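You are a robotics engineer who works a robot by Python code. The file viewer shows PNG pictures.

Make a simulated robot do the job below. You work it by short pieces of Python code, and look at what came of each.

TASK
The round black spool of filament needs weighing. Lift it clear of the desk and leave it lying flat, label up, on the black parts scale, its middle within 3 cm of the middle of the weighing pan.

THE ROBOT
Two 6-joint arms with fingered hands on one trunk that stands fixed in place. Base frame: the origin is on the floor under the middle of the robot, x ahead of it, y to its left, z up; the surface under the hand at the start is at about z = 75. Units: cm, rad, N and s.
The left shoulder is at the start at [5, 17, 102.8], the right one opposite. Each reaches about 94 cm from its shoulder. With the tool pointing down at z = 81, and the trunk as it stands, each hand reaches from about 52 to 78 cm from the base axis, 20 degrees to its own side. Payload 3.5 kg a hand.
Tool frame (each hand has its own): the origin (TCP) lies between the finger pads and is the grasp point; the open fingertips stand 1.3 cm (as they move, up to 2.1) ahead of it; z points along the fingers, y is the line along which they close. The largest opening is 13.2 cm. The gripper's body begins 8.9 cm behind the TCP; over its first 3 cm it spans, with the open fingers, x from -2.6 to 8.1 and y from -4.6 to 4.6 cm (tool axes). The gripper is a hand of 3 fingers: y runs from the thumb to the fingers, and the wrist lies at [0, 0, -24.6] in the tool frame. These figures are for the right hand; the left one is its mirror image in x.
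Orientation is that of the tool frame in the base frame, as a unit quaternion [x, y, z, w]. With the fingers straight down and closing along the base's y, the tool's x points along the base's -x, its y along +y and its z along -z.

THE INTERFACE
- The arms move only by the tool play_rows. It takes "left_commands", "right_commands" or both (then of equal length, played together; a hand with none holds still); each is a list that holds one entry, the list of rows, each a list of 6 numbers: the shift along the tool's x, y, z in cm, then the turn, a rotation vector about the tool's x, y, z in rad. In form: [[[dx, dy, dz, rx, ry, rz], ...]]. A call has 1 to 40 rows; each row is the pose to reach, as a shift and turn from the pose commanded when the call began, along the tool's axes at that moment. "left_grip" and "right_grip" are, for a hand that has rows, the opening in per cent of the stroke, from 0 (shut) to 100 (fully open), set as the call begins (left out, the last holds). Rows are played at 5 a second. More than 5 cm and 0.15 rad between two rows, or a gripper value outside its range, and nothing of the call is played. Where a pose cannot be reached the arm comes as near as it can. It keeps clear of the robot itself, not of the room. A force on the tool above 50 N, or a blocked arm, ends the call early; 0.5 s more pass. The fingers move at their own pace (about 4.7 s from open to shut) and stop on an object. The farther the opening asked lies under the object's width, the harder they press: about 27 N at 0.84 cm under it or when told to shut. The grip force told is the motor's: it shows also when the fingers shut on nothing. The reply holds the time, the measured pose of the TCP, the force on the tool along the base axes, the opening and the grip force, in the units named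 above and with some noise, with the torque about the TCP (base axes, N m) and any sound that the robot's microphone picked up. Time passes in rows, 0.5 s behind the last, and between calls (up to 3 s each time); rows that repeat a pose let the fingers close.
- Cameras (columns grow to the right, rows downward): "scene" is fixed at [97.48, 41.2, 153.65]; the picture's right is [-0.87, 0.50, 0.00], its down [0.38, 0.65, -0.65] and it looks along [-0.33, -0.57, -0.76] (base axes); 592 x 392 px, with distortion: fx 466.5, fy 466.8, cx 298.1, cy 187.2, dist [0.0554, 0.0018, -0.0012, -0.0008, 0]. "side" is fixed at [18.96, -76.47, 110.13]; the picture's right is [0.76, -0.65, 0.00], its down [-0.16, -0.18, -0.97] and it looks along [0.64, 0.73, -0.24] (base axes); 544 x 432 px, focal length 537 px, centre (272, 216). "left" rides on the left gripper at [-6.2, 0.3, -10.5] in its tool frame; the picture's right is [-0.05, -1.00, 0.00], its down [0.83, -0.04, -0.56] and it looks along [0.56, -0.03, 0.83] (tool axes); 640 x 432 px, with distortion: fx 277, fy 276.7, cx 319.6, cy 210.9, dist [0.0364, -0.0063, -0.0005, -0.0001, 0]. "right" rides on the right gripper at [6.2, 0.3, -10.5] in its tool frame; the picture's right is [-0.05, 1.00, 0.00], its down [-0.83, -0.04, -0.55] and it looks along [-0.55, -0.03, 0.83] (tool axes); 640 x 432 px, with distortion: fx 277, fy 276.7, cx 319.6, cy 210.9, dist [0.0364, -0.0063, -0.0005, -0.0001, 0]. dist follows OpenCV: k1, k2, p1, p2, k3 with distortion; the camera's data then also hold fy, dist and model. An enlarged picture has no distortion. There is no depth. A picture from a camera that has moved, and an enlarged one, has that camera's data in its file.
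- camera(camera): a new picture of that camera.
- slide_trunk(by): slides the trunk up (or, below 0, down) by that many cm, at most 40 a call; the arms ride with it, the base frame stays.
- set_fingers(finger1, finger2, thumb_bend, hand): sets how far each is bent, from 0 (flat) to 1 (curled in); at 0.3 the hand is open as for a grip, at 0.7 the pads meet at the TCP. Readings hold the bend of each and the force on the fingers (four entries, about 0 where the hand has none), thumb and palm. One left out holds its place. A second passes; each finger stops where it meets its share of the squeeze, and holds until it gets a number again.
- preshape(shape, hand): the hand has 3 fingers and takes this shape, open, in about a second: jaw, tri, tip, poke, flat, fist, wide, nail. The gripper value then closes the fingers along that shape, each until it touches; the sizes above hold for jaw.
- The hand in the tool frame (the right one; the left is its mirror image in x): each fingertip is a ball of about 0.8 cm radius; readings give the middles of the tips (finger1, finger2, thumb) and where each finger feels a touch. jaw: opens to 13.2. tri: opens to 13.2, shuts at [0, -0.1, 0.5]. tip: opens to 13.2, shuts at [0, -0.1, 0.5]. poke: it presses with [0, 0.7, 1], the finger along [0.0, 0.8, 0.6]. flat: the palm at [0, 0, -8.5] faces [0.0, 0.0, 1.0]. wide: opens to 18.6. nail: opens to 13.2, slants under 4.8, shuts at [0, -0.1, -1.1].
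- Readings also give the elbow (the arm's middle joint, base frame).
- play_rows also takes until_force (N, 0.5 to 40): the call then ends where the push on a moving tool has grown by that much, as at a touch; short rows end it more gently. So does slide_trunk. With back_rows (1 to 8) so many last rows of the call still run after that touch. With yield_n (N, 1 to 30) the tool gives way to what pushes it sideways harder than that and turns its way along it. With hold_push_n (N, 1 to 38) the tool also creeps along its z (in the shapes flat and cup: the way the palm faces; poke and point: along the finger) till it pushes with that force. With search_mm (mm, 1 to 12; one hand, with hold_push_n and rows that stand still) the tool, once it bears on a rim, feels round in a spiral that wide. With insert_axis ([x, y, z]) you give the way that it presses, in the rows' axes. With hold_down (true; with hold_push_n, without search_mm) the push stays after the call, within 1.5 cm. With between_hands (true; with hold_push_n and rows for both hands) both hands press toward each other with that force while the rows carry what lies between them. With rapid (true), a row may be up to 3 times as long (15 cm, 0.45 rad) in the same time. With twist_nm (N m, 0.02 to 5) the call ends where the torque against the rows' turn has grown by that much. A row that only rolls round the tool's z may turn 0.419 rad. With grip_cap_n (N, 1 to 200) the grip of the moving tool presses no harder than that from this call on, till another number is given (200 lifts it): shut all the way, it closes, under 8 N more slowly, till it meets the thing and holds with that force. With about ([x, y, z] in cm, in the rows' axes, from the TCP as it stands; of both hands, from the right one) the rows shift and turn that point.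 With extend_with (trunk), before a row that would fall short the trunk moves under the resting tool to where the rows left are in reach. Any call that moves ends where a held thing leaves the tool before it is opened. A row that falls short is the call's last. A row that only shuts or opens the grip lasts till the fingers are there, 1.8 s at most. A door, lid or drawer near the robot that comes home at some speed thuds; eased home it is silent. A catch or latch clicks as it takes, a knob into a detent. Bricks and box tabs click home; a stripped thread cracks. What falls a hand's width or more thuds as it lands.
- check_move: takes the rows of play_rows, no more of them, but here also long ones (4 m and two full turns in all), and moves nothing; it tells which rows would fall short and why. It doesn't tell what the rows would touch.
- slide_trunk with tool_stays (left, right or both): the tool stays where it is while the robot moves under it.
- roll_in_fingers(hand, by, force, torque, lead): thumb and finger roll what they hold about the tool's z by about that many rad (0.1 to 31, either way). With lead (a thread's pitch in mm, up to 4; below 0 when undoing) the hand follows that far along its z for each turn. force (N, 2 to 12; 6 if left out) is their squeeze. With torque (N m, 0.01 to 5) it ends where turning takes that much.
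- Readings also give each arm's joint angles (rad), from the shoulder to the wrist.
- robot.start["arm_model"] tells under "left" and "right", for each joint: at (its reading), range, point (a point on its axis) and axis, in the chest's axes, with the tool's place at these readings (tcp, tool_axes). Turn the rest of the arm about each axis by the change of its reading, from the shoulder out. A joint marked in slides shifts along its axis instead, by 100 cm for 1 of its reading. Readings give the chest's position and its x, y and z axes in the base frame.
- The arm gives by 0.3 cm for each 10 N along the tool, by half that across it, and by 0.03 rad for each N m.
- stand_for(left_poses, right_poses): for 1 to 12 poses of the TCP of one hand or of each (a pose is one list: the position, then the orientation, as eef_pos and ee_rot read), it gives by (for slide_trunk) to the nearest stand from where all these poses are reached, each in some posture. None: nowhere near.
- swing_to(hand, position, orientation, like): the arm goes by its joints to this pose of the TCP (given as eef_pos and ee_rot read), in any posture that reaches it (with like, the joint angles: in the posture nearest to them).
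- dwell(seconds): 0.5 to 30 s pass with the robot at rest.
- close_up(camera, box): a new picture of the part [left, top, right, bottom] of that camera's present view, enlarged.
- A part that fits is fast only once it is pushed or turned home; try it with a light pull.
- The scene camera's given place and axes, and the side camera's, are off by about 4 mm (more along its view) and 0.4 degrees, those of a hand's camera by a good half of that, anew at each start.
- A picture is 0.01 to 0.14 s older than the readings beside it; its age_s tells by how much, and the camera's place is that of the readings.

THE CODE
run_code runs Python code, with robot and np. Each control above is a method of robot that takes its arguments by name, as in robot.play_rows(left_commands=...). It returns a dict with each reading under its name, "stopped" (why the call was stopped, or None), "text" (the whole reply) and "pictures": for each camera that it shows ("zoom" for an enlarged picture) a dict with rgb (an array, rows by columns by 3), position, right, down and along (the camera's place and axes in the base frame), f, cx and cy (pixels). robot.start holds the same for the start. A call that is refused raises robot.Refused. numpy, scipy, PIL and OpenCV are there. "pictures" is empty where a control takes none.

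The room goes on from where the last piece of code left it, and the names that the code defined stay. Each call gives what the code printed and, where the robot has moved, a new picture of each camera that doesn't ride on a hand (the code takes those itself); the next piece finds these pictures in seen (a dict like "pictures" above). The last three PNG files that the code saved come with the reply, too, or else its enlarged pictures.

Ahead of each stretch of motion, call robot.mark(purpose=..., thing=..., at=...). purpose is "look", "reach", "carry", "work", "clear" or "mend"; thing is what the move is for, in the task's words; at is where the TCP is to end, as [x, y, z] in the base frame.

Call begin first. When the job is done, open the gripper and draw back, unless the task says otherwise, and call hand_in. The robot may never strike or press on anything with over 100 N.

Request:
begin()

```text
The code runs in /workdir/runs/start0.
time: 0.0
left_eef_pos: [63.86, 20.27, 106.29]
left_ee_rot: [0.0, 1.0, 0.0, 0.003]
left_wrist_force: [-0.2, 0.8, 0.4]
left_torque: [0.02, 0.03, 0.02]
left_grip_width: 13.2
left_finger_force: 0.1
left_shape: jaw
left_bend: [0.3, 0.3, 0.3]
left_finger forces: [0.0, 0.0, 0.1, 0.0, 0.0, 0.0]
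left_fingertips: [[-1.16, 7.48, 0.57], [1.13, 7.45, 0.54], [0.05, -7.5, 0.38]]
left_joint angles: [0.054, 2.018, 0.0, 0.232, 0.0, -2.011, 1.517]
left_elbow: [54.77, 19.93, 126.69]
right_eef_pos: [61.18, -30.96, 99.43]
right_ee_rot: [0.0, 1.0, 0.0, 0.0]
right_wrist_force: [-0.5, 0.3, 0.1]
right_torque: [0.0, 0.03, -0.02]
right_grip_width: 13.19
right_finger_force: 0.0
right_shape: jaw
right_bend: [0.3, 0.3, 0.3]
right_finger forces: [0.0, 0.0, 0.1, 0.0, 0.0, 0.0]
right_fingertips: [[1.2, 7.41, 0.47], [-1.25, 7.37, 0.48], [0.01, -7.53, 0.41]]
right_joint angles: [0.244, 1.925, 0.0, 0.197, 0.0, -1.925, -1.813]
right_elbow: [51.85, -28.6, 120.59]
trunk travel left (down, up): [-51.3, 19.7]
chest position: [-0.05, 0.04, 102.59]
chest axes: [[1.0, -0.0002, -0.0003], [0.0002, 1.0, 0.0001], [0.0003, -0.0001, 1.0]]
at 0 s; pictures: scene, side
```

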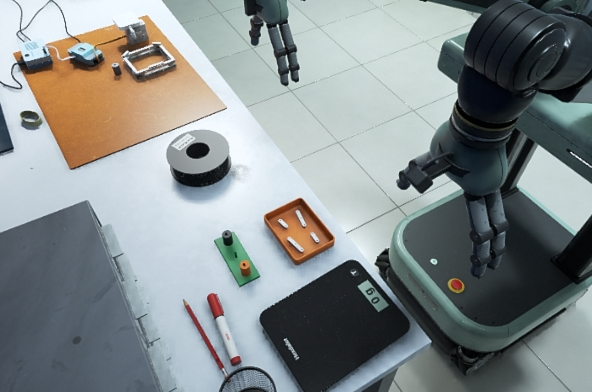

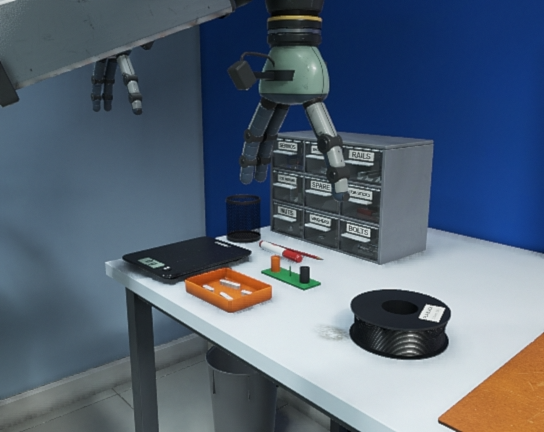

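```python
print(robot.start.keys())
for k,v in robot.start['pictures'].items():
    print(k,{a:b for a,b in v.items() if a!='rgb'})
print(robot.start['arm_model'])
z1=robot.close_up(camera='scene',box=[150,110,250,200])
z2=robot.close_up(camera='side',box=[335,270,465,375])
z3=robot.close_up(camera='scene',box=[245,245,425,392])
for z in (z1,z2,z3):
    print({a:(b if a!='rgb' else b.shape) for a,b in z['pictures']['zoom'].items()})
```

```text
dict_keys(['stopped', 'text', 'time', 'left_eef_pos', 'left_ee_rot', 'left_wrist_force', 'left_torque', 'left_grip_width', 'left_finger_force', 'left_shape', 'left_bend', 'left_finger forces', 'left_fingertips', 'left_joint angles', 'left_elbow', 'right_eef_pos', 'right_ee_rot', 'right_wrist_force', 'right_torque', 'right_grip_width', 'right_finger_force', 'right_shape', 'right_bend', 'right_finger forces', 'right_fingertips', 'right_joint angles', 'right_elbow', 'trunk travel left (down, up)', 'chest position', 'chest axes', 'pictures', 'arm_model'])
scene {'position': array([ 97.48,  41.2 , 153.65]), 'right': array([-0.8652,  0.5014,  0.    ]), 'down': array([ 0.3792,  0.6544, -0.6542]), 'along': array([-0.328 , -0.566 , -0.7563]), 'f': 466.5, 'cx': 298.1, 'cy': 187.2, 'fy': 466.8, 'dist': array([ 0.0554,  0.0018, -0.0012, -0.0008,  0.    ]), 'model': 'radial', 'age_s': 0.026}
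right {'position': array([ 55.  , -30.63, 109.9 ]), 'right': array([5.260e-02, 9.986e-01, 3.000e-04]), 'down': array([ 0.831 , -0.0439,  0.5546]), 'along': array([ 0.5538, -0.0289, -0.8321]), 'f': 277.0, 'cx': 319.6, 'cy': 210.9, 'fy': 276.7, 'dist': array([ 0.0364, -0.0063, -0.0005, -0.0001,  0.    ]), 'model': 'radial', 'age_s': 0.039}
left {'position': array([ 70.08,  20.51, 116.61]), 'right': array([ 5.150e-02, -9.987e-01, -3.000e-04]), 'down': array([-0.8348, -0.0431,  0.5488]), 'along': array([-0.5481, -0.028 , -0.836 ]), 'f': 277.0, 'cx': 319.6, 'cy': 210.9, 'fy': 276.7, 'dist': array([ 0.0364, -0.0063, -0.0005, -0.0001,  0.    ]), 'model': 'radial', 'age_s': 0.05}
side {'position': array([ 18.96, -76.47, 110.13]), 'right': array([ 0.7565, -0.654 ,  0.    ]), 'down': array([-0.1557, -0.1801, -0.9713]), 'along': array([ 0.6352,  0.7347, -0.238 ]), 'f': 536.7, 'cx': 272.0, 'cy': 216.0, 'age_s': 0.037}
{'left': {'at': [0.0548, 2.01847, 0.00017, 0.23213, 0.0, -2.0101, 1.51582], 'range': [[-1.8675, 1.8675], [0.66323, 2.40855], [0.0, 0.0], [0.0, 0.27925], [-2.86234, 2.86234], [-2.00713, 2.00713], [-3.00197, 3.00197]], 'point': [[4.97, 17.01, -12.93], [4.97, 17.01, 0.07], [31.97, 18.49, 13.06], [54.66, 19.74, 23.98], [54.66, 19.74, 23.98], [63.66, 20.23, 28.31], [63.71, 20.23, 21.81]], 'axis': [[-0.0003, 0.0001, 1.0], [0.0547, -0.9985, 0.0001], [0.0, 0.0, 0.0], [0.9, 0.0494, 0.4331], [-0.9, -0.0494, -0.4331], [0.0547, -0.9985, 0.0001], [-0.0086, -0.0004, 1.0]], 'slides': [False, False, False, True, False, False, False], 'tcp': [63.87, 20.24, 3.67], 'tool_axes': [[-1.0, 0.0002, -0.0086], [0.0002, 1.0, 0.0004], [0.0086, 0.0004, -1.0]]}, 'right': {'at': [0.24347, 1.9244, 0.0, 0.1967, 0.0, -1.92457, -1.8141], 'range': [[-1.8675, 1.8675], [0.66323, 2.40855], [0.0, 0.0], [0.0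, 0.27925], [-2.86234, 2.86234], [-2.00713, 2.00713], [-3.00197, 3.00197]], 'point': [[4.97, -16.99, -12.93], [4.97, -16.99, 0.07], [32.28, -23.77, 10.47], [52.0, -28.67, 17.98], [52.0, -28.67, 17.98], [61.11, -30.93, 21.45], [61.11, -30.93, 14.95]], 'axis': [[0.0003, -0.0001, -1.0], [-0.2411, -0.9705, 0.0001], [0.0, 0.0, 0.0], [0.9103, -0.2261, 0.3466], [0.9103, -0.2261, 0.3466], [-0.2411, -0.9705, 0.0001], [0.0002, -0.0002, -1.0]], 'slides': [False, False, False, True, False, False, False], 'tcp': [61.11, -30.94, -3.18], 'tool_axes': [[-1.0, 0.0003, -0.0002], [0.0003, 1.0, -0.0002], [0.0002, -0.0002, -1.0]]}}
{'position': array([ 97.48,  41.2 , 153.65]), 'right': array([-0.8652,  0.5014,  0.    ]), 'down': array([ 0.3792,  0.6544, -0.6542]), 'along': array([-0.328 , -0.566 , -0.7563]), 'f': 2039.4, 'cx': 722.5, 'cy': 336.4, 'age_s': 0.026, 'rgb': (393, 592, 3)}
{'position': array([ 18.96, -76.47, 110.13]), 'right': array([ 0.7565, -0.654 ,  0.    ]), 'down': array([-0.1557, -0.1801, -0.9713]), 'along': array([ 0.6352,  0.7347, -0.238 ]), 'f': 2208.2, 'cx': -254.6, 'cy': -222.2, 'age_s': 0.037, 'rgb': (432, 544, 3)}
{'position': array([ 97.48,  41.2 , 153.65]), 'right': array([-0.8652,  0.5014,  0.    ]), 'down': array([ 0.3792,  0.6544, -0.6542]), 'along': array([-0.328 , -0.566 , -0.7563]), 'f': 1261.1, 'cx': 196.6, 'cy': -155.8, 'age_s': 0.026, 'rgb': (393, 592, 3)}
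at 0 s; pictures: 002_zoom.png, 003_zoom.png, 004_zoom.png
```

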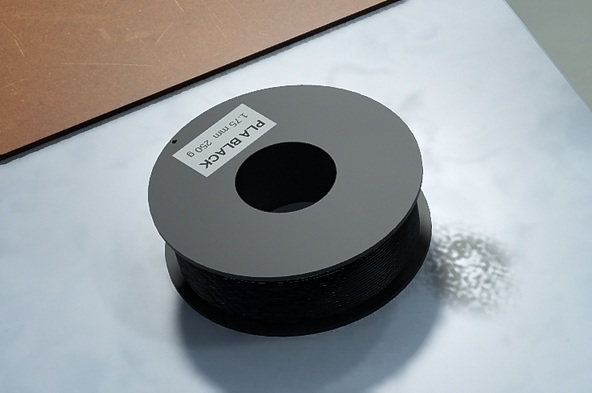

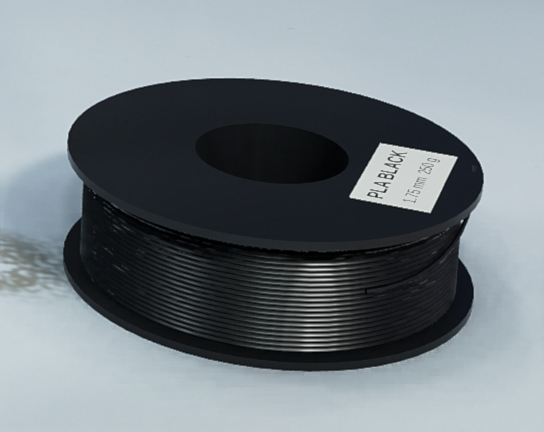

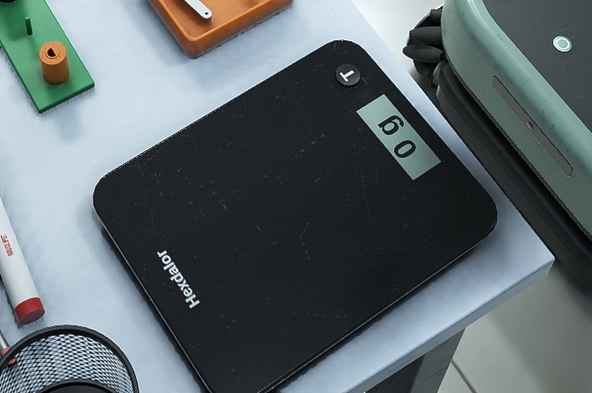

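```python
from PIL import Image
z4=robot.close_up(camera='side',box=[110,215,270,320])
r1=robot.camera(camera='right')
l1=robot.camera(camera='left')
Image.fromarray(z4['pictures']['zoom']['rgb']).resize((1088,864),Image.LANCZOS).save('a.png')
Image.fromarray(r1['pictures']['right']['rgb']).resize((1280,864),Image.LANCZOS).save('b.png')
Image.fromarray(l1['pictures']['left']['rgb']).resize((1280,864),Image.LANCZOS).save('c.png')
```

```text
at 0 s; pictures: a.png, b.png, c.png
```

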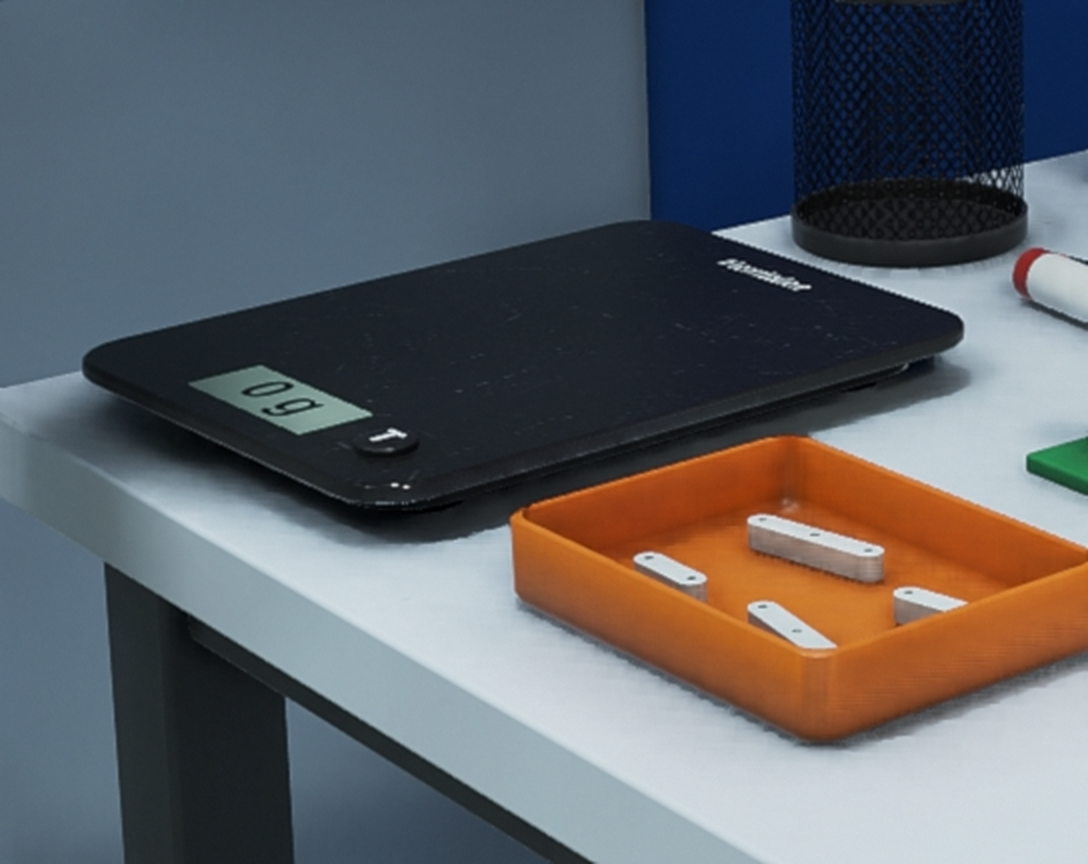

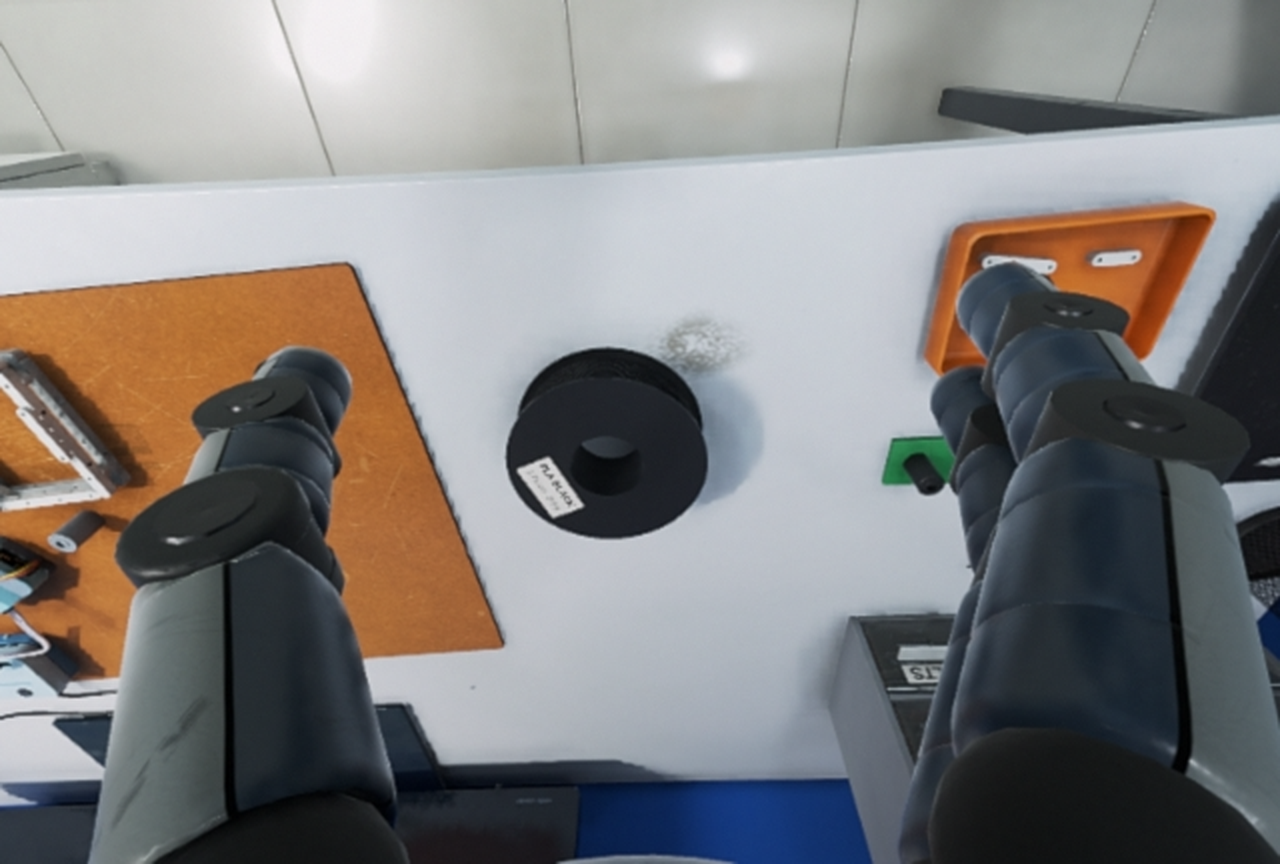

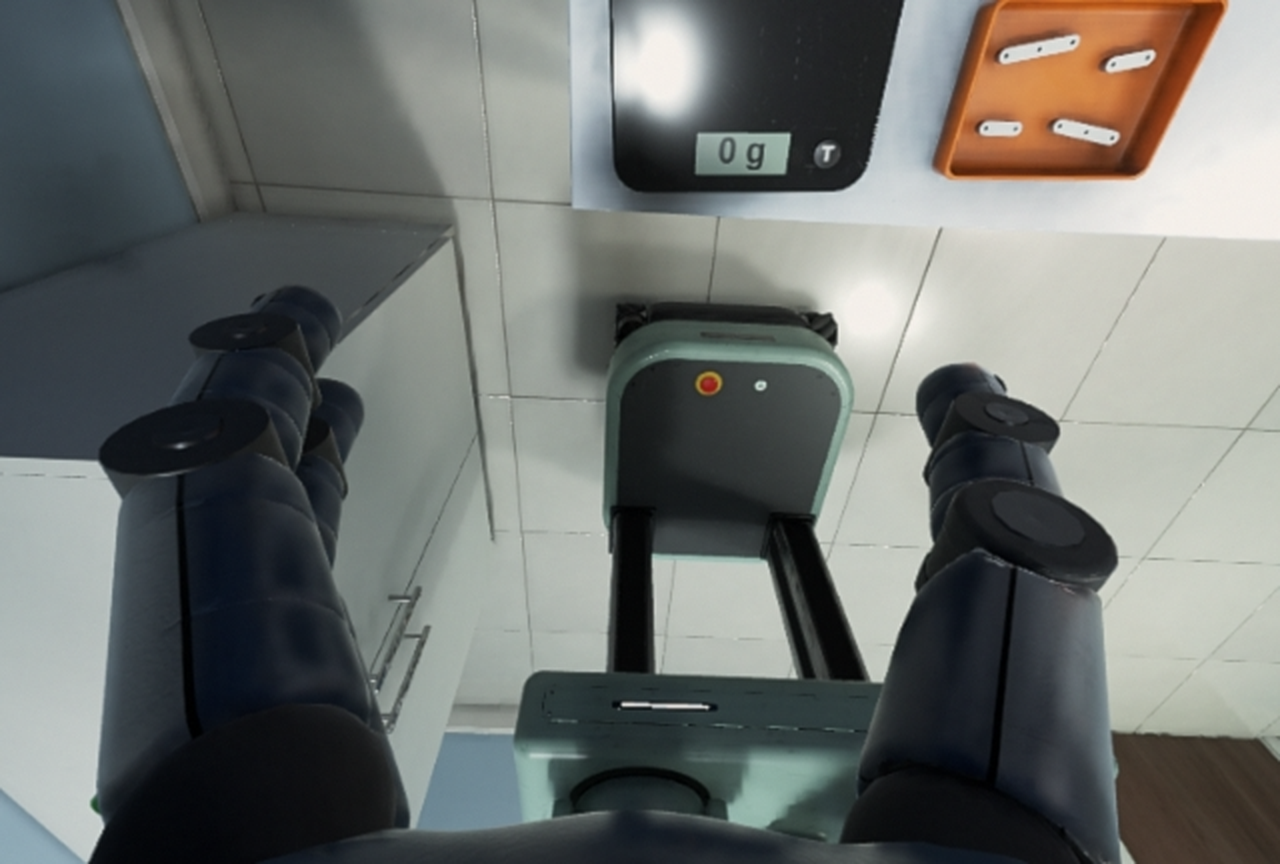

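```python
import cv2
from scipy.optimize import least_squares
def ray(p,u,v):
    K=np.array([[p['f'],0,p['cx']],[0,p.get('fy',p['f']),p['cy']],[0,0,1.]])
    d=p.get('dist',None)
    xy=cv2.undistortPoints(np.array([[[u,v]]],float),K,None if d is None else np.array(d,float))[0,0]
    r=np.array(p['along'])+xy[0]*np.array(p['right'])+xy[1]*np.array(p['down'])
    return np.array(p['position'],float),r/np.linalg.norm(r)
def onz(p,u,v,z):
    o,r=ray(p,u,v); return o+r*(z-o[2])/r[2]
def tri(obs):
    A=np.zeros((3,3));b=np.zeros(3)
    for p,u,v in obs:
        o,r=ray(p,u,v);M=np.eye(3)-np.outer(r,r);A+=M;b+=M@o
    x=np.linalg.solve(A,b)
    return x,[float(np.linalg.norm(np.cross(x-ray(p,u,v)[0],ray(p,u,v)[1]))) for p,u,v in obs]
def proj(p,X):
    X=np.atleast_2d(X)-np.array(p['position'])
    c=np.stack([X@np.array(p['right']),X@np.array(p['down']),X@np.array(p['along'])],1)
    K=np.array([[p['f'],0,p['cx']],[0,p.get('fy',p['f']),p['cy']],[0,0,1.]])
    d=p.get('dist',None)
    return cv2.projectPoints(c,np.zeros(3),np.zeros(3),K,None if d is None else np.array(d,float))[0][:,0]
Z1,Z2,Z3,Z4=[z['pictures']['zoom'] for z in (z1,z2,z3,z4)]
R1=r1['pictures']['right'];L1=l1['pictures']['left']
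z5=robot.close_up(camera='right',box=[235,160,375,280]);Z5=z5['pictures']['zoom']
np.set_printoptions(precision=2,suppress=True)
# label corners
for a,b in [((242.5,104),(381,143.5)),((277.5,124.5),(349.5,198.5)),((206,177),(431,213)),((172.5,155.5),(457.5,156.5))]:
    pass
print('hub',tri([(Z1,286,177),(Z2,272,153),(R1,303,232.5)]))
print('label',tri([(Z1,242.5,104),(Z2,349.5,198.5)]),tri([(Z1,277.5,124.5),(Z2,381,143.5)]))
print('label',tri([(Z1,242.5,104),(Z2,431,213)]),tri([(Z1,277.5,124.5),(Z2,349.5,198.5)]))
print('label',tri([(Z1,206,177),(Z2,381,143.5)]),tri([(Z1,172.5,155.5),(Z2,457.5,156.5)]))
print('T',tri([(Z3,348,75),(Z4,193.5,218),(L1,413.5,76.5)]))
Image.fromarray(Z5['rgb']).resize((1280,864),Image.LANCZOS).save('a.png')
Image.fromarray(Z1['rgb']).resize((1184,786),Image.LANCZOS).save('b.png')
Image.fromarray(Z2['rgb']).resize((1088,864),Image.LANCZOS).save('c.png')
print(Z5['rgb'].shape)
```

```text
hub (array([ 79.19, -34.56,  79.39]), [0.4184164374390732, 0.07279749133623797, 0.4560122791785393])
label (array([ 78.75, -39.32,  80.02]), [1.2299377752325864, 1.2299377752325942]) (array([ 78.88, -38.37,  80.7 ]), [0.6788600642924011, 0.678860064292363])
label (array([ 79.16, -41.08,  79.5 ]), [0.19747582784559037, 0.1974758278456112]) (array([ 78.13, -38.69,  79.48]), [0.19474093224265912, 0.19474093224265854])
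label (array([ 82.81, -36.8 ,  79.51]), [0.20923504407305596, 0.20923504407303614]) (array([ 83.77, -39.17,  79.53]), [0.18867153688977026, 0.1886715368897578])
T (array([65.71,  7.77, 77.06]), [0.3211253498535949, 0.2509025801517018, 0.5346949909614142])
(435, 640, 3)
at 0 s; pictures: a.png, b.png, c.png
```

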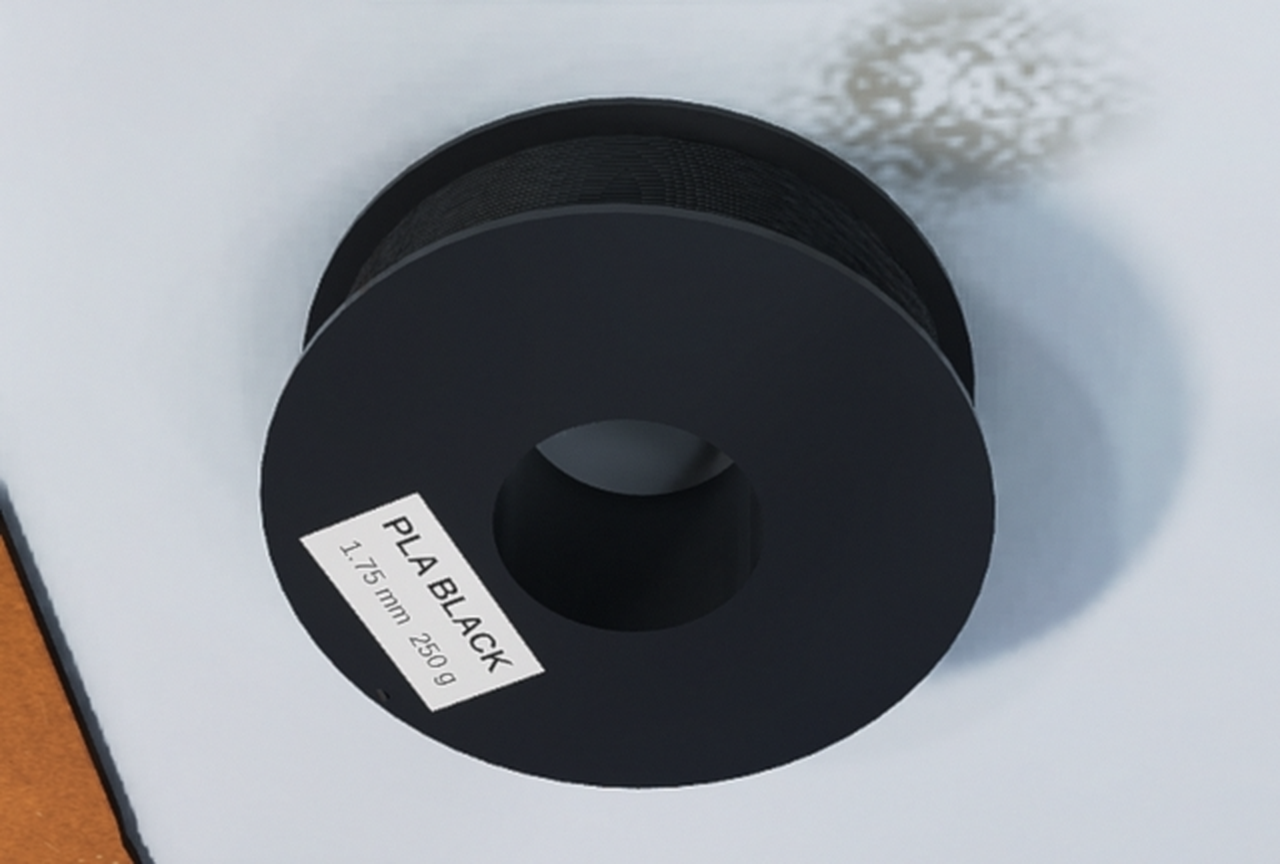

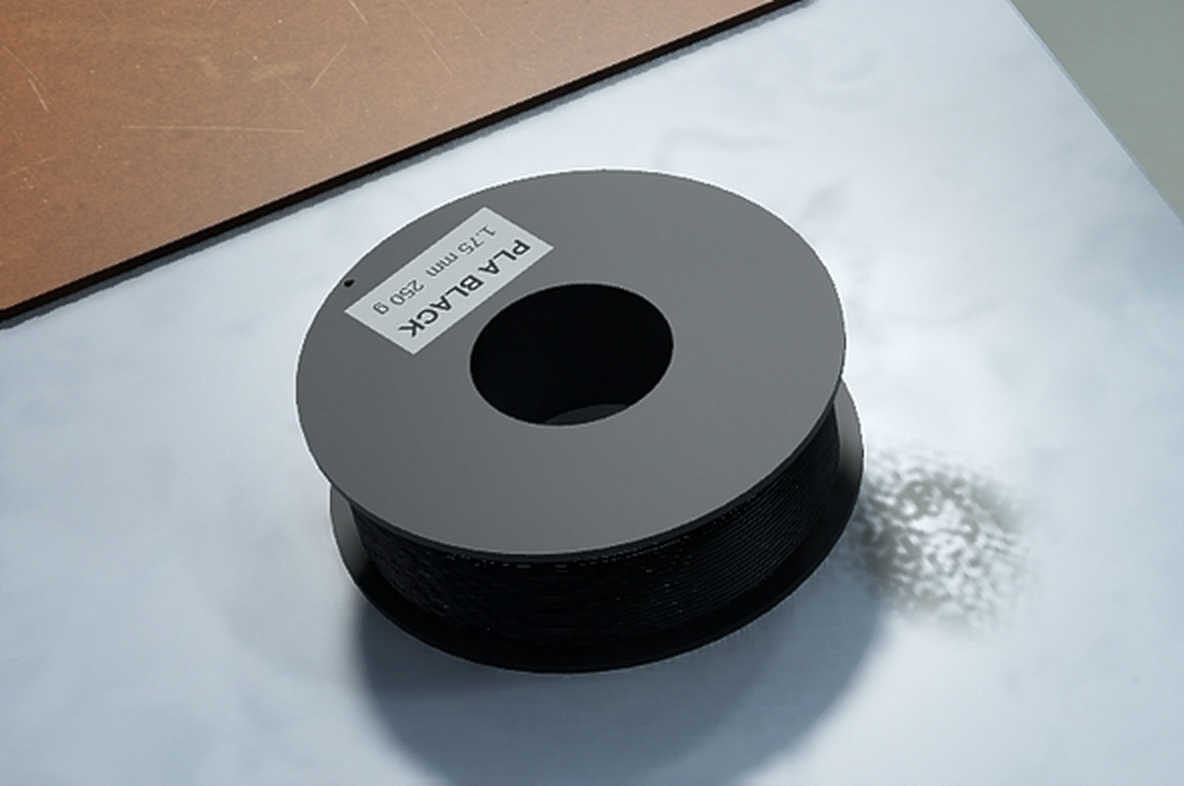

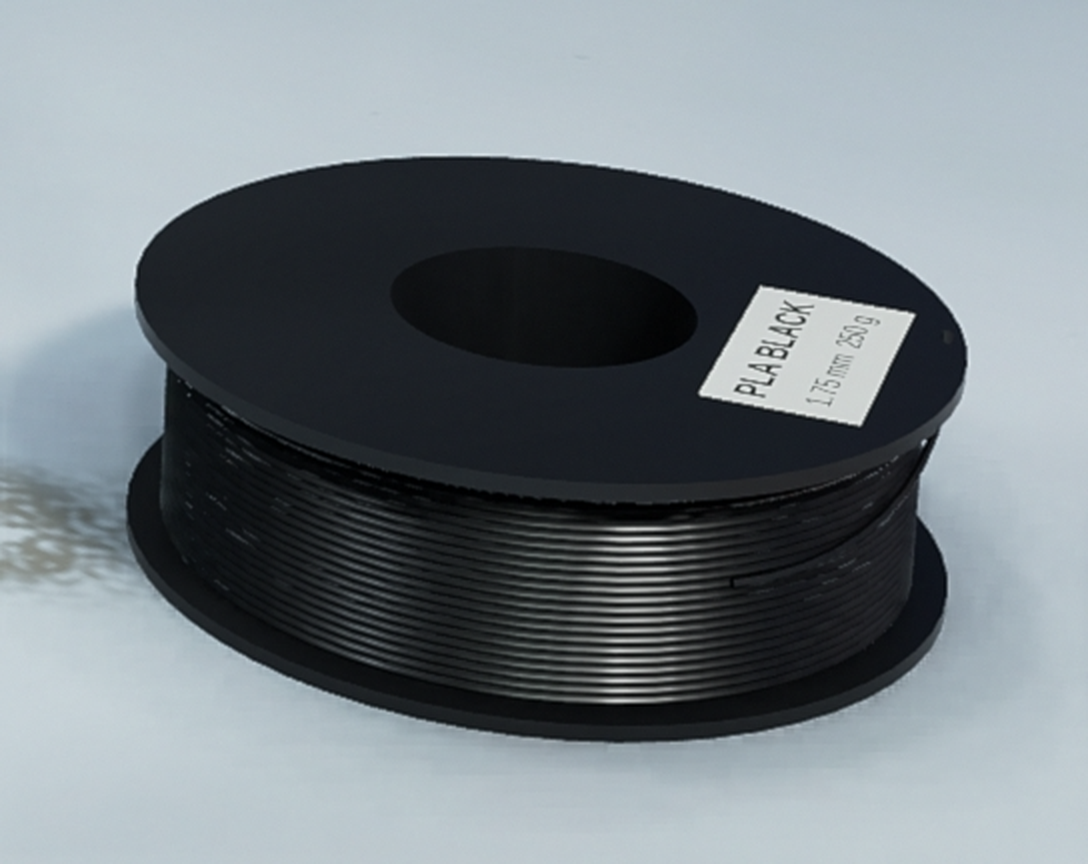

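```python
def fitc(p,pts,z,sx=2,sy=2):
    P=np.array([onz(p,(u+.5)/sx-.5,(v+.5)/sy-.5,z)[:2] for u,v in pts])
    r=least_squares(lambda c:np.linalg.norm(P-c[:2],axis=1)-c[2],[*P.mean(0),5])
    return r.x,np.abs(r.fun).max()
sy=864/435
for z in (79.2,79.5,79.8):
    print(z)
    print(' R top',fitc(Z5,[(261,490),(995,510),(640,788),(620,215),(305,355),(400,722),(900,700)],z,2,sy),fitc(Z5,[(493,522),(763,528),(625,419),(630,632),(537,445)],z,2,sy))
    print(' S top',fitc(Z1,[(296,385),(846,340),(600,170),(540,554),(332,487),(420,214)],z),fitc(Z1,[(470,365),(674,345),(585,283),(560,426)],z))
    print(' D top',fitc(Z2,[(136,285),(967,355),(460,156),(640,484),(300,415)],z),fitc(Z2,[(391,294),(697,320),(520,246),(580,367)],z))
for z in (74.8,75,75.3):
    print(z,' R bot',fitc(Z5,[(305,340),(630,97),(974,380),(400,190),(880,190)],z,2,sy),' S bot',fitc(Z1,[(330,515),(560,673),(863,460),(400,625),(760,610)],z),' D bot',fitc(Z2,[(128,525),(620,742),(946,600),(300,675)],z))
print(tri([(Z1,243,104),(Z2,431,213),(Z5,299/2,539/sy)]),tri([(Z1,206.5,177),(Z2,381,143.5),(Z5,545/2,670/sy)]))
# scale
print('disp',tri([(Z3,385,94),(Z4,150,217),(L1,393,87)]),tri([(Z3,441,162),(Z4,94,191),(L1,347.5,87)]),tri([(Z3,413,180),(Z4,130.5,182.5),(L1,348.5,66)]),tri([(Z3,356.5,111),(Z4,187,207),(L1,395.5,66)]))
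for u,v in [(110,172),(325,44),(362,48),(493,202),(490,232),(275,385),(97,214),(205,388),(178,278)]:
    print((u,v),onz(Z3,u,v,76.9))
print('desk corner',tri([(Z3,555,259),(L1,286.5,104)]))
```

```text
79.2
 R top (array([ 79.14, -34.17,   7.07]), np.float64(0.027999228781752095)) (array([ 79.13, -34.17,   2.63]), np.float64(0.014558397302437687))
 S top (array([ 79.3 , -35.34,   7.07]), np.float64(0.07486652952888839)) (array([ 79.26, -35.33,   2.62]), np.float64(0.005366341872910851))
 D top (array([ 79.64, -34.36,   6.98]), np.float64(0.16324305101498737)) (array([ 79.58, -34.33,   2.6 ]), np.float64(0.011997540359325765))
79.5
 R top (array([ 78.91, -34.13,   7.  ]), np.float64(0.027725620670004503)) (array([ 78.89, -34.14,   2.6 ]), np.float64(0.014416132844035534))
 S top (array([ 79.37, -35.03,   7.05]), np.float64(0.07456485109149735)) (array([ 79.34, -35.02,   2.61]), np.float64(0.005344717927870057))
 D top (array([ 79.05, -34.77,   6.91]), np.float64(0.1616597043418153)) (array([ 78.99, -34.74,   2.58]), np.float64(0.0118811723613228))
79.8
 R top (array([ 78.67, -34.1 ,   6.94]), np.float64(0.027452012567012574)) (array([ 78.65, -34.1 ,   2.58]), np.float64(0.014273868392149058))
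 S top (array([ 79.44, -34.72,   7.02]), np.float64(0.07426317271253069)) (array([ 79.41, -34.71,   2.6 ]), np.float64(0.00532309398517139))
 D top (array([ 78.46, -35.18,   6.84]), np.float64(0.1600763575501114)) (array([ 78.4 , -35.15,   2.55]), np.float64(0.01176480436654126))
74.8  R bot (array([ 79.11, -34.09,   7.06]), np.float64(0.1487858439347889))  S bot (array([ 79.3 , -35.34,   7.04]), np.float64(0.08323868883941188))  D bot (array([ 79.43, -34.48,   6.98]), np.float64(0.08798091142344422))
75  R bot (array([ 78.97, -34.07,   7.02]), np.float64(0.1479380613115504))  S bot (array([ 79.35, -35.14,   7.02]), np.float64(0.08302755717602128))  D bot (array([ 79.09, -34.72,   6.94]), np.float64(0.08748285928691857))
75.3  R bot (array([ 78.77, -34.04,   6.96]), np.float64(0.14666638744873506))  S bot (array([ 79.42, -34.85,   6.99]), np.float64(0.08271085956081858))  D bot (array([ 78.57, -35.07,   6.88]), np.float64(0.08673578105832291))
(array([ 79.14, -40.87,  79.41]), [0.37719301315027487, 0.07162919440243709, 0.36551201914243414]) (array([ 82.8 , -36.52,  79.44]), [0.42150315168941205, 0.11607380517807057, 0.42852865705496823])
disp (array([64.32, 10.13, 76.84]), [0.26157671835687335, 0.27744338599111334, 0.48769846494696023]) (array([64.07, 16.14, 76.91]), [0.26904864802713396, 0.2555375208432029, 0.4870006653666722]) (array([66.45, 16.26, 76.88]), [0.27904884624260917, 0.2505099176615904, 0.48016351432175]) (array([66.73, 10.27, 76.83]), [0.31309794139113856, 0.24764147557110563, 0.5146218749091721])
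(110, 172) [83.39  5.55 76.9 ]
(325, 44) [65.71  4.49 76.9 ]
(362, 48) [63.63  6.08 76.9 ]
(493, 202) [62.95 19.81 76.9 ]
(490, 232) [64.4  21.31 76.9 ]
(275, 385) [81.26 22.38 76.9 ]
(97, 214) [85.46  7.71 76.9 ]
(205, 388) [84.9  20.47 76.9 ]
(178, 278) [83.03 13.96 76.9 ]
desk corner (array([61.1 , 24.57, 75.44]), [0.25337280464475487, 0.25337280464475154])
at 0 s; pictures: none, as the robot has not moved
```

```python
from scipy.spatial.transform import Rotation as Ro, Slerp
def ori(az,tilt):
    a=np.radians(az);t=np.radians(tilt)
    u=np.array([np.cos(a),np.sin(a),0]);dn=np.array([0,0,-1.])
    y=u*np.cos(t)+dn*np.sin(t); z=dn*np.cos(t)-u*np.sin(t)
    return Ro.from_matrix(np.stack([np.cross(y,z),y,z],1)),u
def rel(p0,R0,p,R):
    return [float(x) for x in (*R0.inv().apply(np.array(p)-p0),*(R0.inv()*R).as_rotvec())]
C=np.array([79.1,-34.4,0]);S=np.array([75.2,13.5,0])
pR0=np.array(robot.start['right_eef_pos']);RR0=Ro.from_quat(robot.start['right_ee_rot'])
pL0=np.array(robot.start['left_eef_pos']);RL0=Ro.from_quat(robot.start['left_ee_rot'])
Rg,ug=ori(148,9);Rp,up=ori(184,9)
pg=C+4.8*ug+[0,0,78.3];pp=S+4.8*up+[0,0,80.2]
rows=[rel(pR0,RR0,pg+[0,0,6],Rg),rel(pR0,RR0,pg,Rg),rel(pR0,RR0,pg+[0,0,9],Rg),rel(pR0,RR0,pp+[0,0,7],Rp),rel(pR0,RR0,pp,Rp)]
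pL1=np.array([58,40,106.3]);RL1=Ro.from_euler('z',20,degrees=True)*RL0
lrows=[rel(pL0,RL0,pL1,RL1)]*5
print(robot.check_move(right_commands=[rows],left_commands=[lrows])['text'])
print(robot.check_move(right_commands=[rows])['text'])
for z in (75,85,90): print('cabinet corner',onz(L1,227,113,z))
print('cabinet foot',onz(L1,247,269,0))
print('peg',tri([(robot.start['pictures']['scene'],227,234),(robot.start['pictures']['side'],305,267)]))
print('cup',tri([(robot.start['pictures']['scene'],248,387),(robot.start['pictures']['side'],243,198)]))
z6=robot.close_up(camera='side',box=[215,80,375,210])
Image.fromarray(z6['pictures']['zoom']['rgb']).resize((1088,864),Image.LANCZOS).save('a.png')
```

```text
every row is in reach
left fingertips at the last pose, as now bent (base frame): [[56.6, 47.3, 105.9], [54.4, 46.5, 105.8], [60.6, 32.9, 106.0]]
right fingertips at the last pose, as now bent (base frame): [[63.3, 11.5, 78.6], [63.1, 13.9, 78.6], [77.8, 13.7, 81.0]]
right hand would fall short: row 4, 5 (row 4: the arm would meet the other arm; short by 3.4 cm and 0.052 rad; the last pose is in reach with the trunk moved by 5.0 cm; with extend_with the robot looks for a place from which the rows are in reach)
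right fingertips at the last pose, as now bent (base frame): [[63.3, 11.5, 78.6], [63.1, 13.9, 78.6], [77.8, 13.7, 81.0]]
cabinet corner [59.06 33.38 75.  ]
cabinet corner [61.71 30.29 85.  ]
cabinet corner [63.03 28.74 90.  ]
cabinet foot [-48.97  56.69   0.  ]
peg (array([ 82.95, -11.53,  78.46]), [0.043659487976220594, 0.04365948797621544])
cup (array([92.43, 18.54, 84.98]), [0.05960666364330953, 0.05960666364331505])
at 0 s; pictures: scene, side, a.png
```

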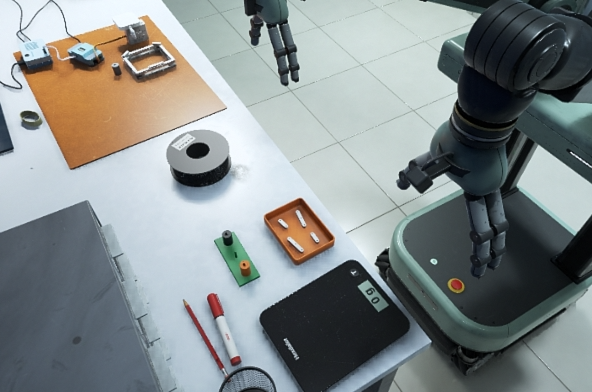

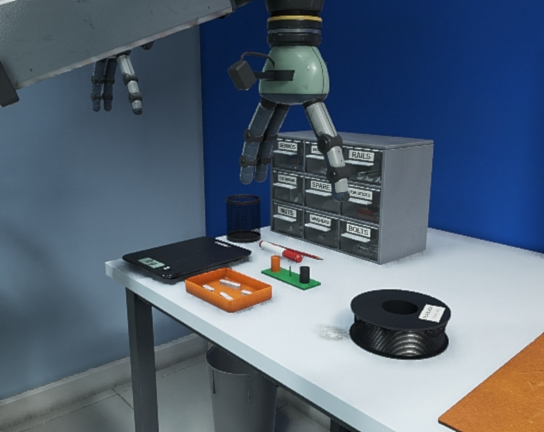

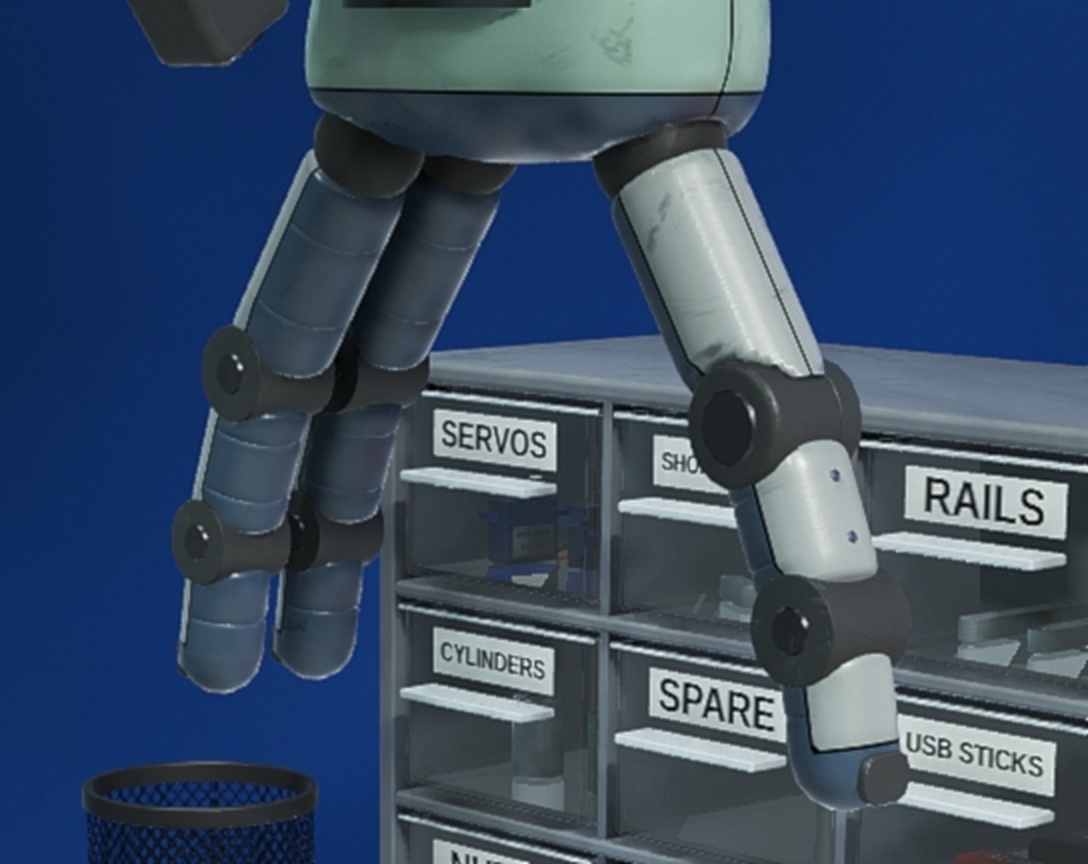

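```python
def ease(n):
    t=np.arange(1,n+1)/n
    return t*t*(3-2*t)
def line(p0,R0,p1,R1,n):
    sl=Slerp([0,1],Ro.concatenate([R0,R1]))
    return [rel(p0,R0,p0+(np.array(p1)-p0)*s,sl(s)) for s in ease(n)]
def show(r,h='right'):
    print('stopped:',r['stopped'],'t',r['time'])
    print('\n'.join(l for l in r['text'].split('\n') if not l.startswith('left' if h=='right' else 'right')))
ppre=pg+[0,0,6]
robot.mark(purpose='reach',thing='the round black spool of filament',at=[float(x) for x in pg])
r=robot.play_rows(right_commands=[line(pR0,RR0,ppre,Rg,15)],left_commands=[line(pL0,RL0,pL1,RL1,15)],right_grip=55)
print(r['text'])
pc,Rc=ppre.copy(),Rg
za=robot.close_up(camera='side',box=[290,180,490,370])['pictures']['zoom']
rb=robot.camera(camera='right')['pictures']['right']
zc=robot.close_up(camera='scene',box=[140,70,280,200])['pictures']['zoom']
def sv(p,n):
    im=Image.fromarray(p['rgb']);im.resize((im.width*2,im.height*2),Image.LANCZOS).save(n)
sv(za,'a.png');sv(rb,'b.png');sv(zc,'c.png')
```

```text
time: 4.2
left_eef_pos: [58.15, 40.1, 106.18]
left_ee_rot: [-0.171, 0.985, 0.0, 0.008]
left_wrist_force: [-0.1, 0.3, 0.8]
left_torque: [-0.01, -0.02, 0.0]
left_grip_width: 13.2
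left_finger_force: 0.1
left_shape: jaw
left_bend: [0.3, 0.3, 0.3]
left_finger forces: [0.0, 0.1, 0.0, 0.0, 0.1, 0.1]
left_fingertips: [[-1.16, 7.48, 0.57], [1.13, 7.45, 0.54], [0.05, -7.5, 0.38]]
left_joint angles: [0.412, 2.025, 0.0, 0.22, 0.003, -2.011, 1.504]
left_elbow: [49.39, 36.37, 126.73]
right_eef_pos: [74.95, -31.88, 84.46]
right_ee_rot: [-0.484, 0.872, -0.068, 0.038]
right_wrist_force: [-1.0, 0.4, 0.3]
right_torque: [0.03, -0.01, -0.02]
right_grip_width: 7.21
right_finger_force: 0.1
right_shape: jaw
right_bend: [0.48, 0.48, 0.48]
right_finger forces: [0.0, 0.1, 0.1, 0.0, 0.1, 0.1]
right_fingertips: [[1.28, 4.45, 0.46], [-1.18, 4.5, 0.47], [0.02, -4.45, 0.38]]
right_joint angles: [0.192, 1.658, 0.0, 0.262, -0.054, -1.513, -2.777]
right_elbow: [61.87, -28.03, 107.73]
left joints allow a turn about the tool's z of: [4.363, -1.396]
right joints allow a turn about the tool's z of: [5.76, -0.175]
trunk travel left (down, up): [-51.3, 19.7]
chest position: [-0.05, 0.06, 102.59]
chest axes: [[1.0, 0.0, -0.0003], [0.0, 1.0, -0.0001], [0.0003, 0.0001, 1.0]]
at 4 s; pictures: scene, side, a.png, b.png, c.png
```

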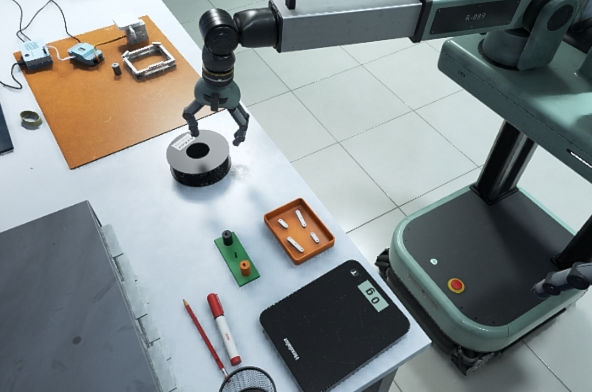

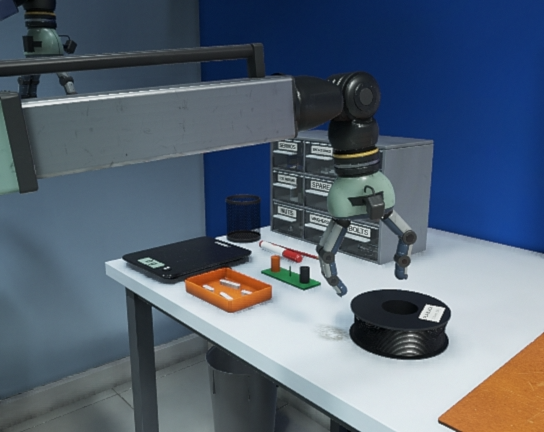

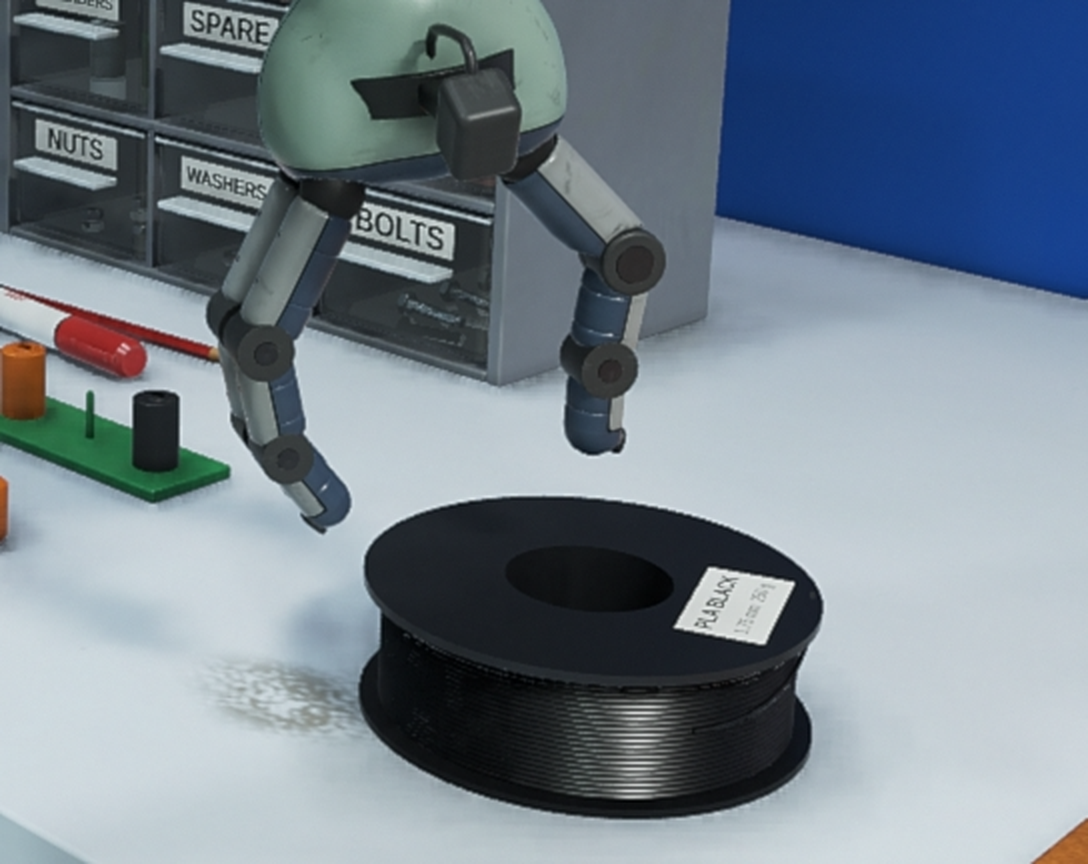

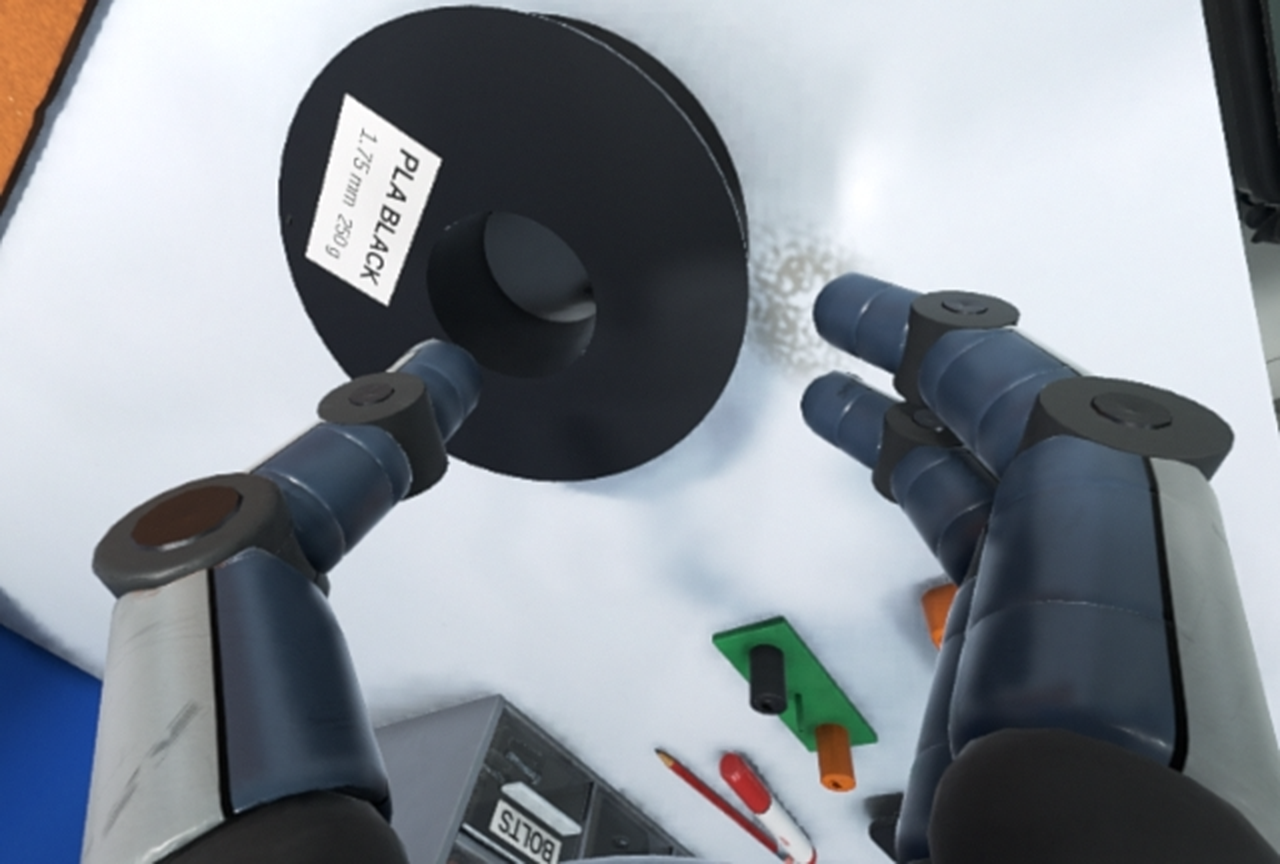

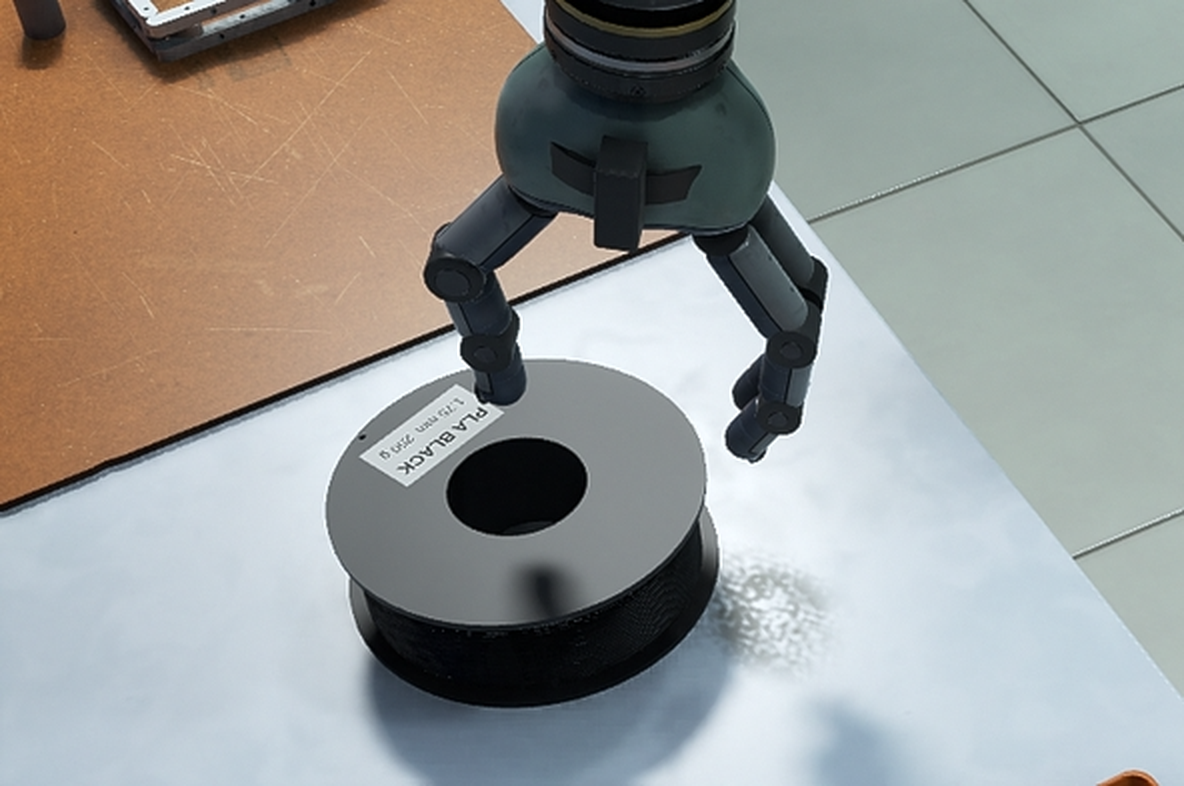

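```python
print(tri([(Z5,299/2,539/sy),(rb,345/2,94/2)]),tri([(Z5,545/2,670/sy),(rb,388/2,305/2)]),tri([(Z5,416/2,492/sy),(rb,442/2,159/2)]))
for z in (79.3,79.5):
    print(z,fitc(rb,[(279,190),(470,6),(747,290),(570,481),(345,370),(680,440),(330,65)],z),fitc(rb,[(427,275),(495,211),(596,305),(535,377)],z))
Rm=Ro.from_quat(r['right_ee_rot']);print(np.array(r['right_eef_pos'])+Rm.apply(r['right_fingertips']))
print(tri([(za,592/2,428/2),(zc,502/2,381/2)]))
```

```text
(array([ 78.59, -40.55,  79.8 ]), [0.1528038025086654, 0.1528038025086834]) (array([ 83.92, -36.47,  77.71]), [0.10061064957477182, 0.100610649574775]) (array([ 77.95, -38.28,  79.19]), [0.15144686238609664, 0.15144686238609245])
79.3 (array([ 78.93, -34.46,   7.04]), np.float64(0.0367873221771724)) (array([ 78.94, -34.47,   2.62]), np.float64(0.004135165581789391))
79.5 (array([ 78.82, -34.49,   6.95]), np.float64(0.03630391452393855)) (array([ 78.82, -34.49,   2.59]), np.float64(0.004080827006311072))
[[ 70.6  -30.68  83.31]
 [ 71.86 -28.57  83.3 ]
 [ 78.72 -34.25  84.78]]
(array([ 78.92, -34.8 ,  84.56]), [0.2096252361514234, 0.20962523615144227])
at 4 s; pictures: none, as the robot has not moved
```

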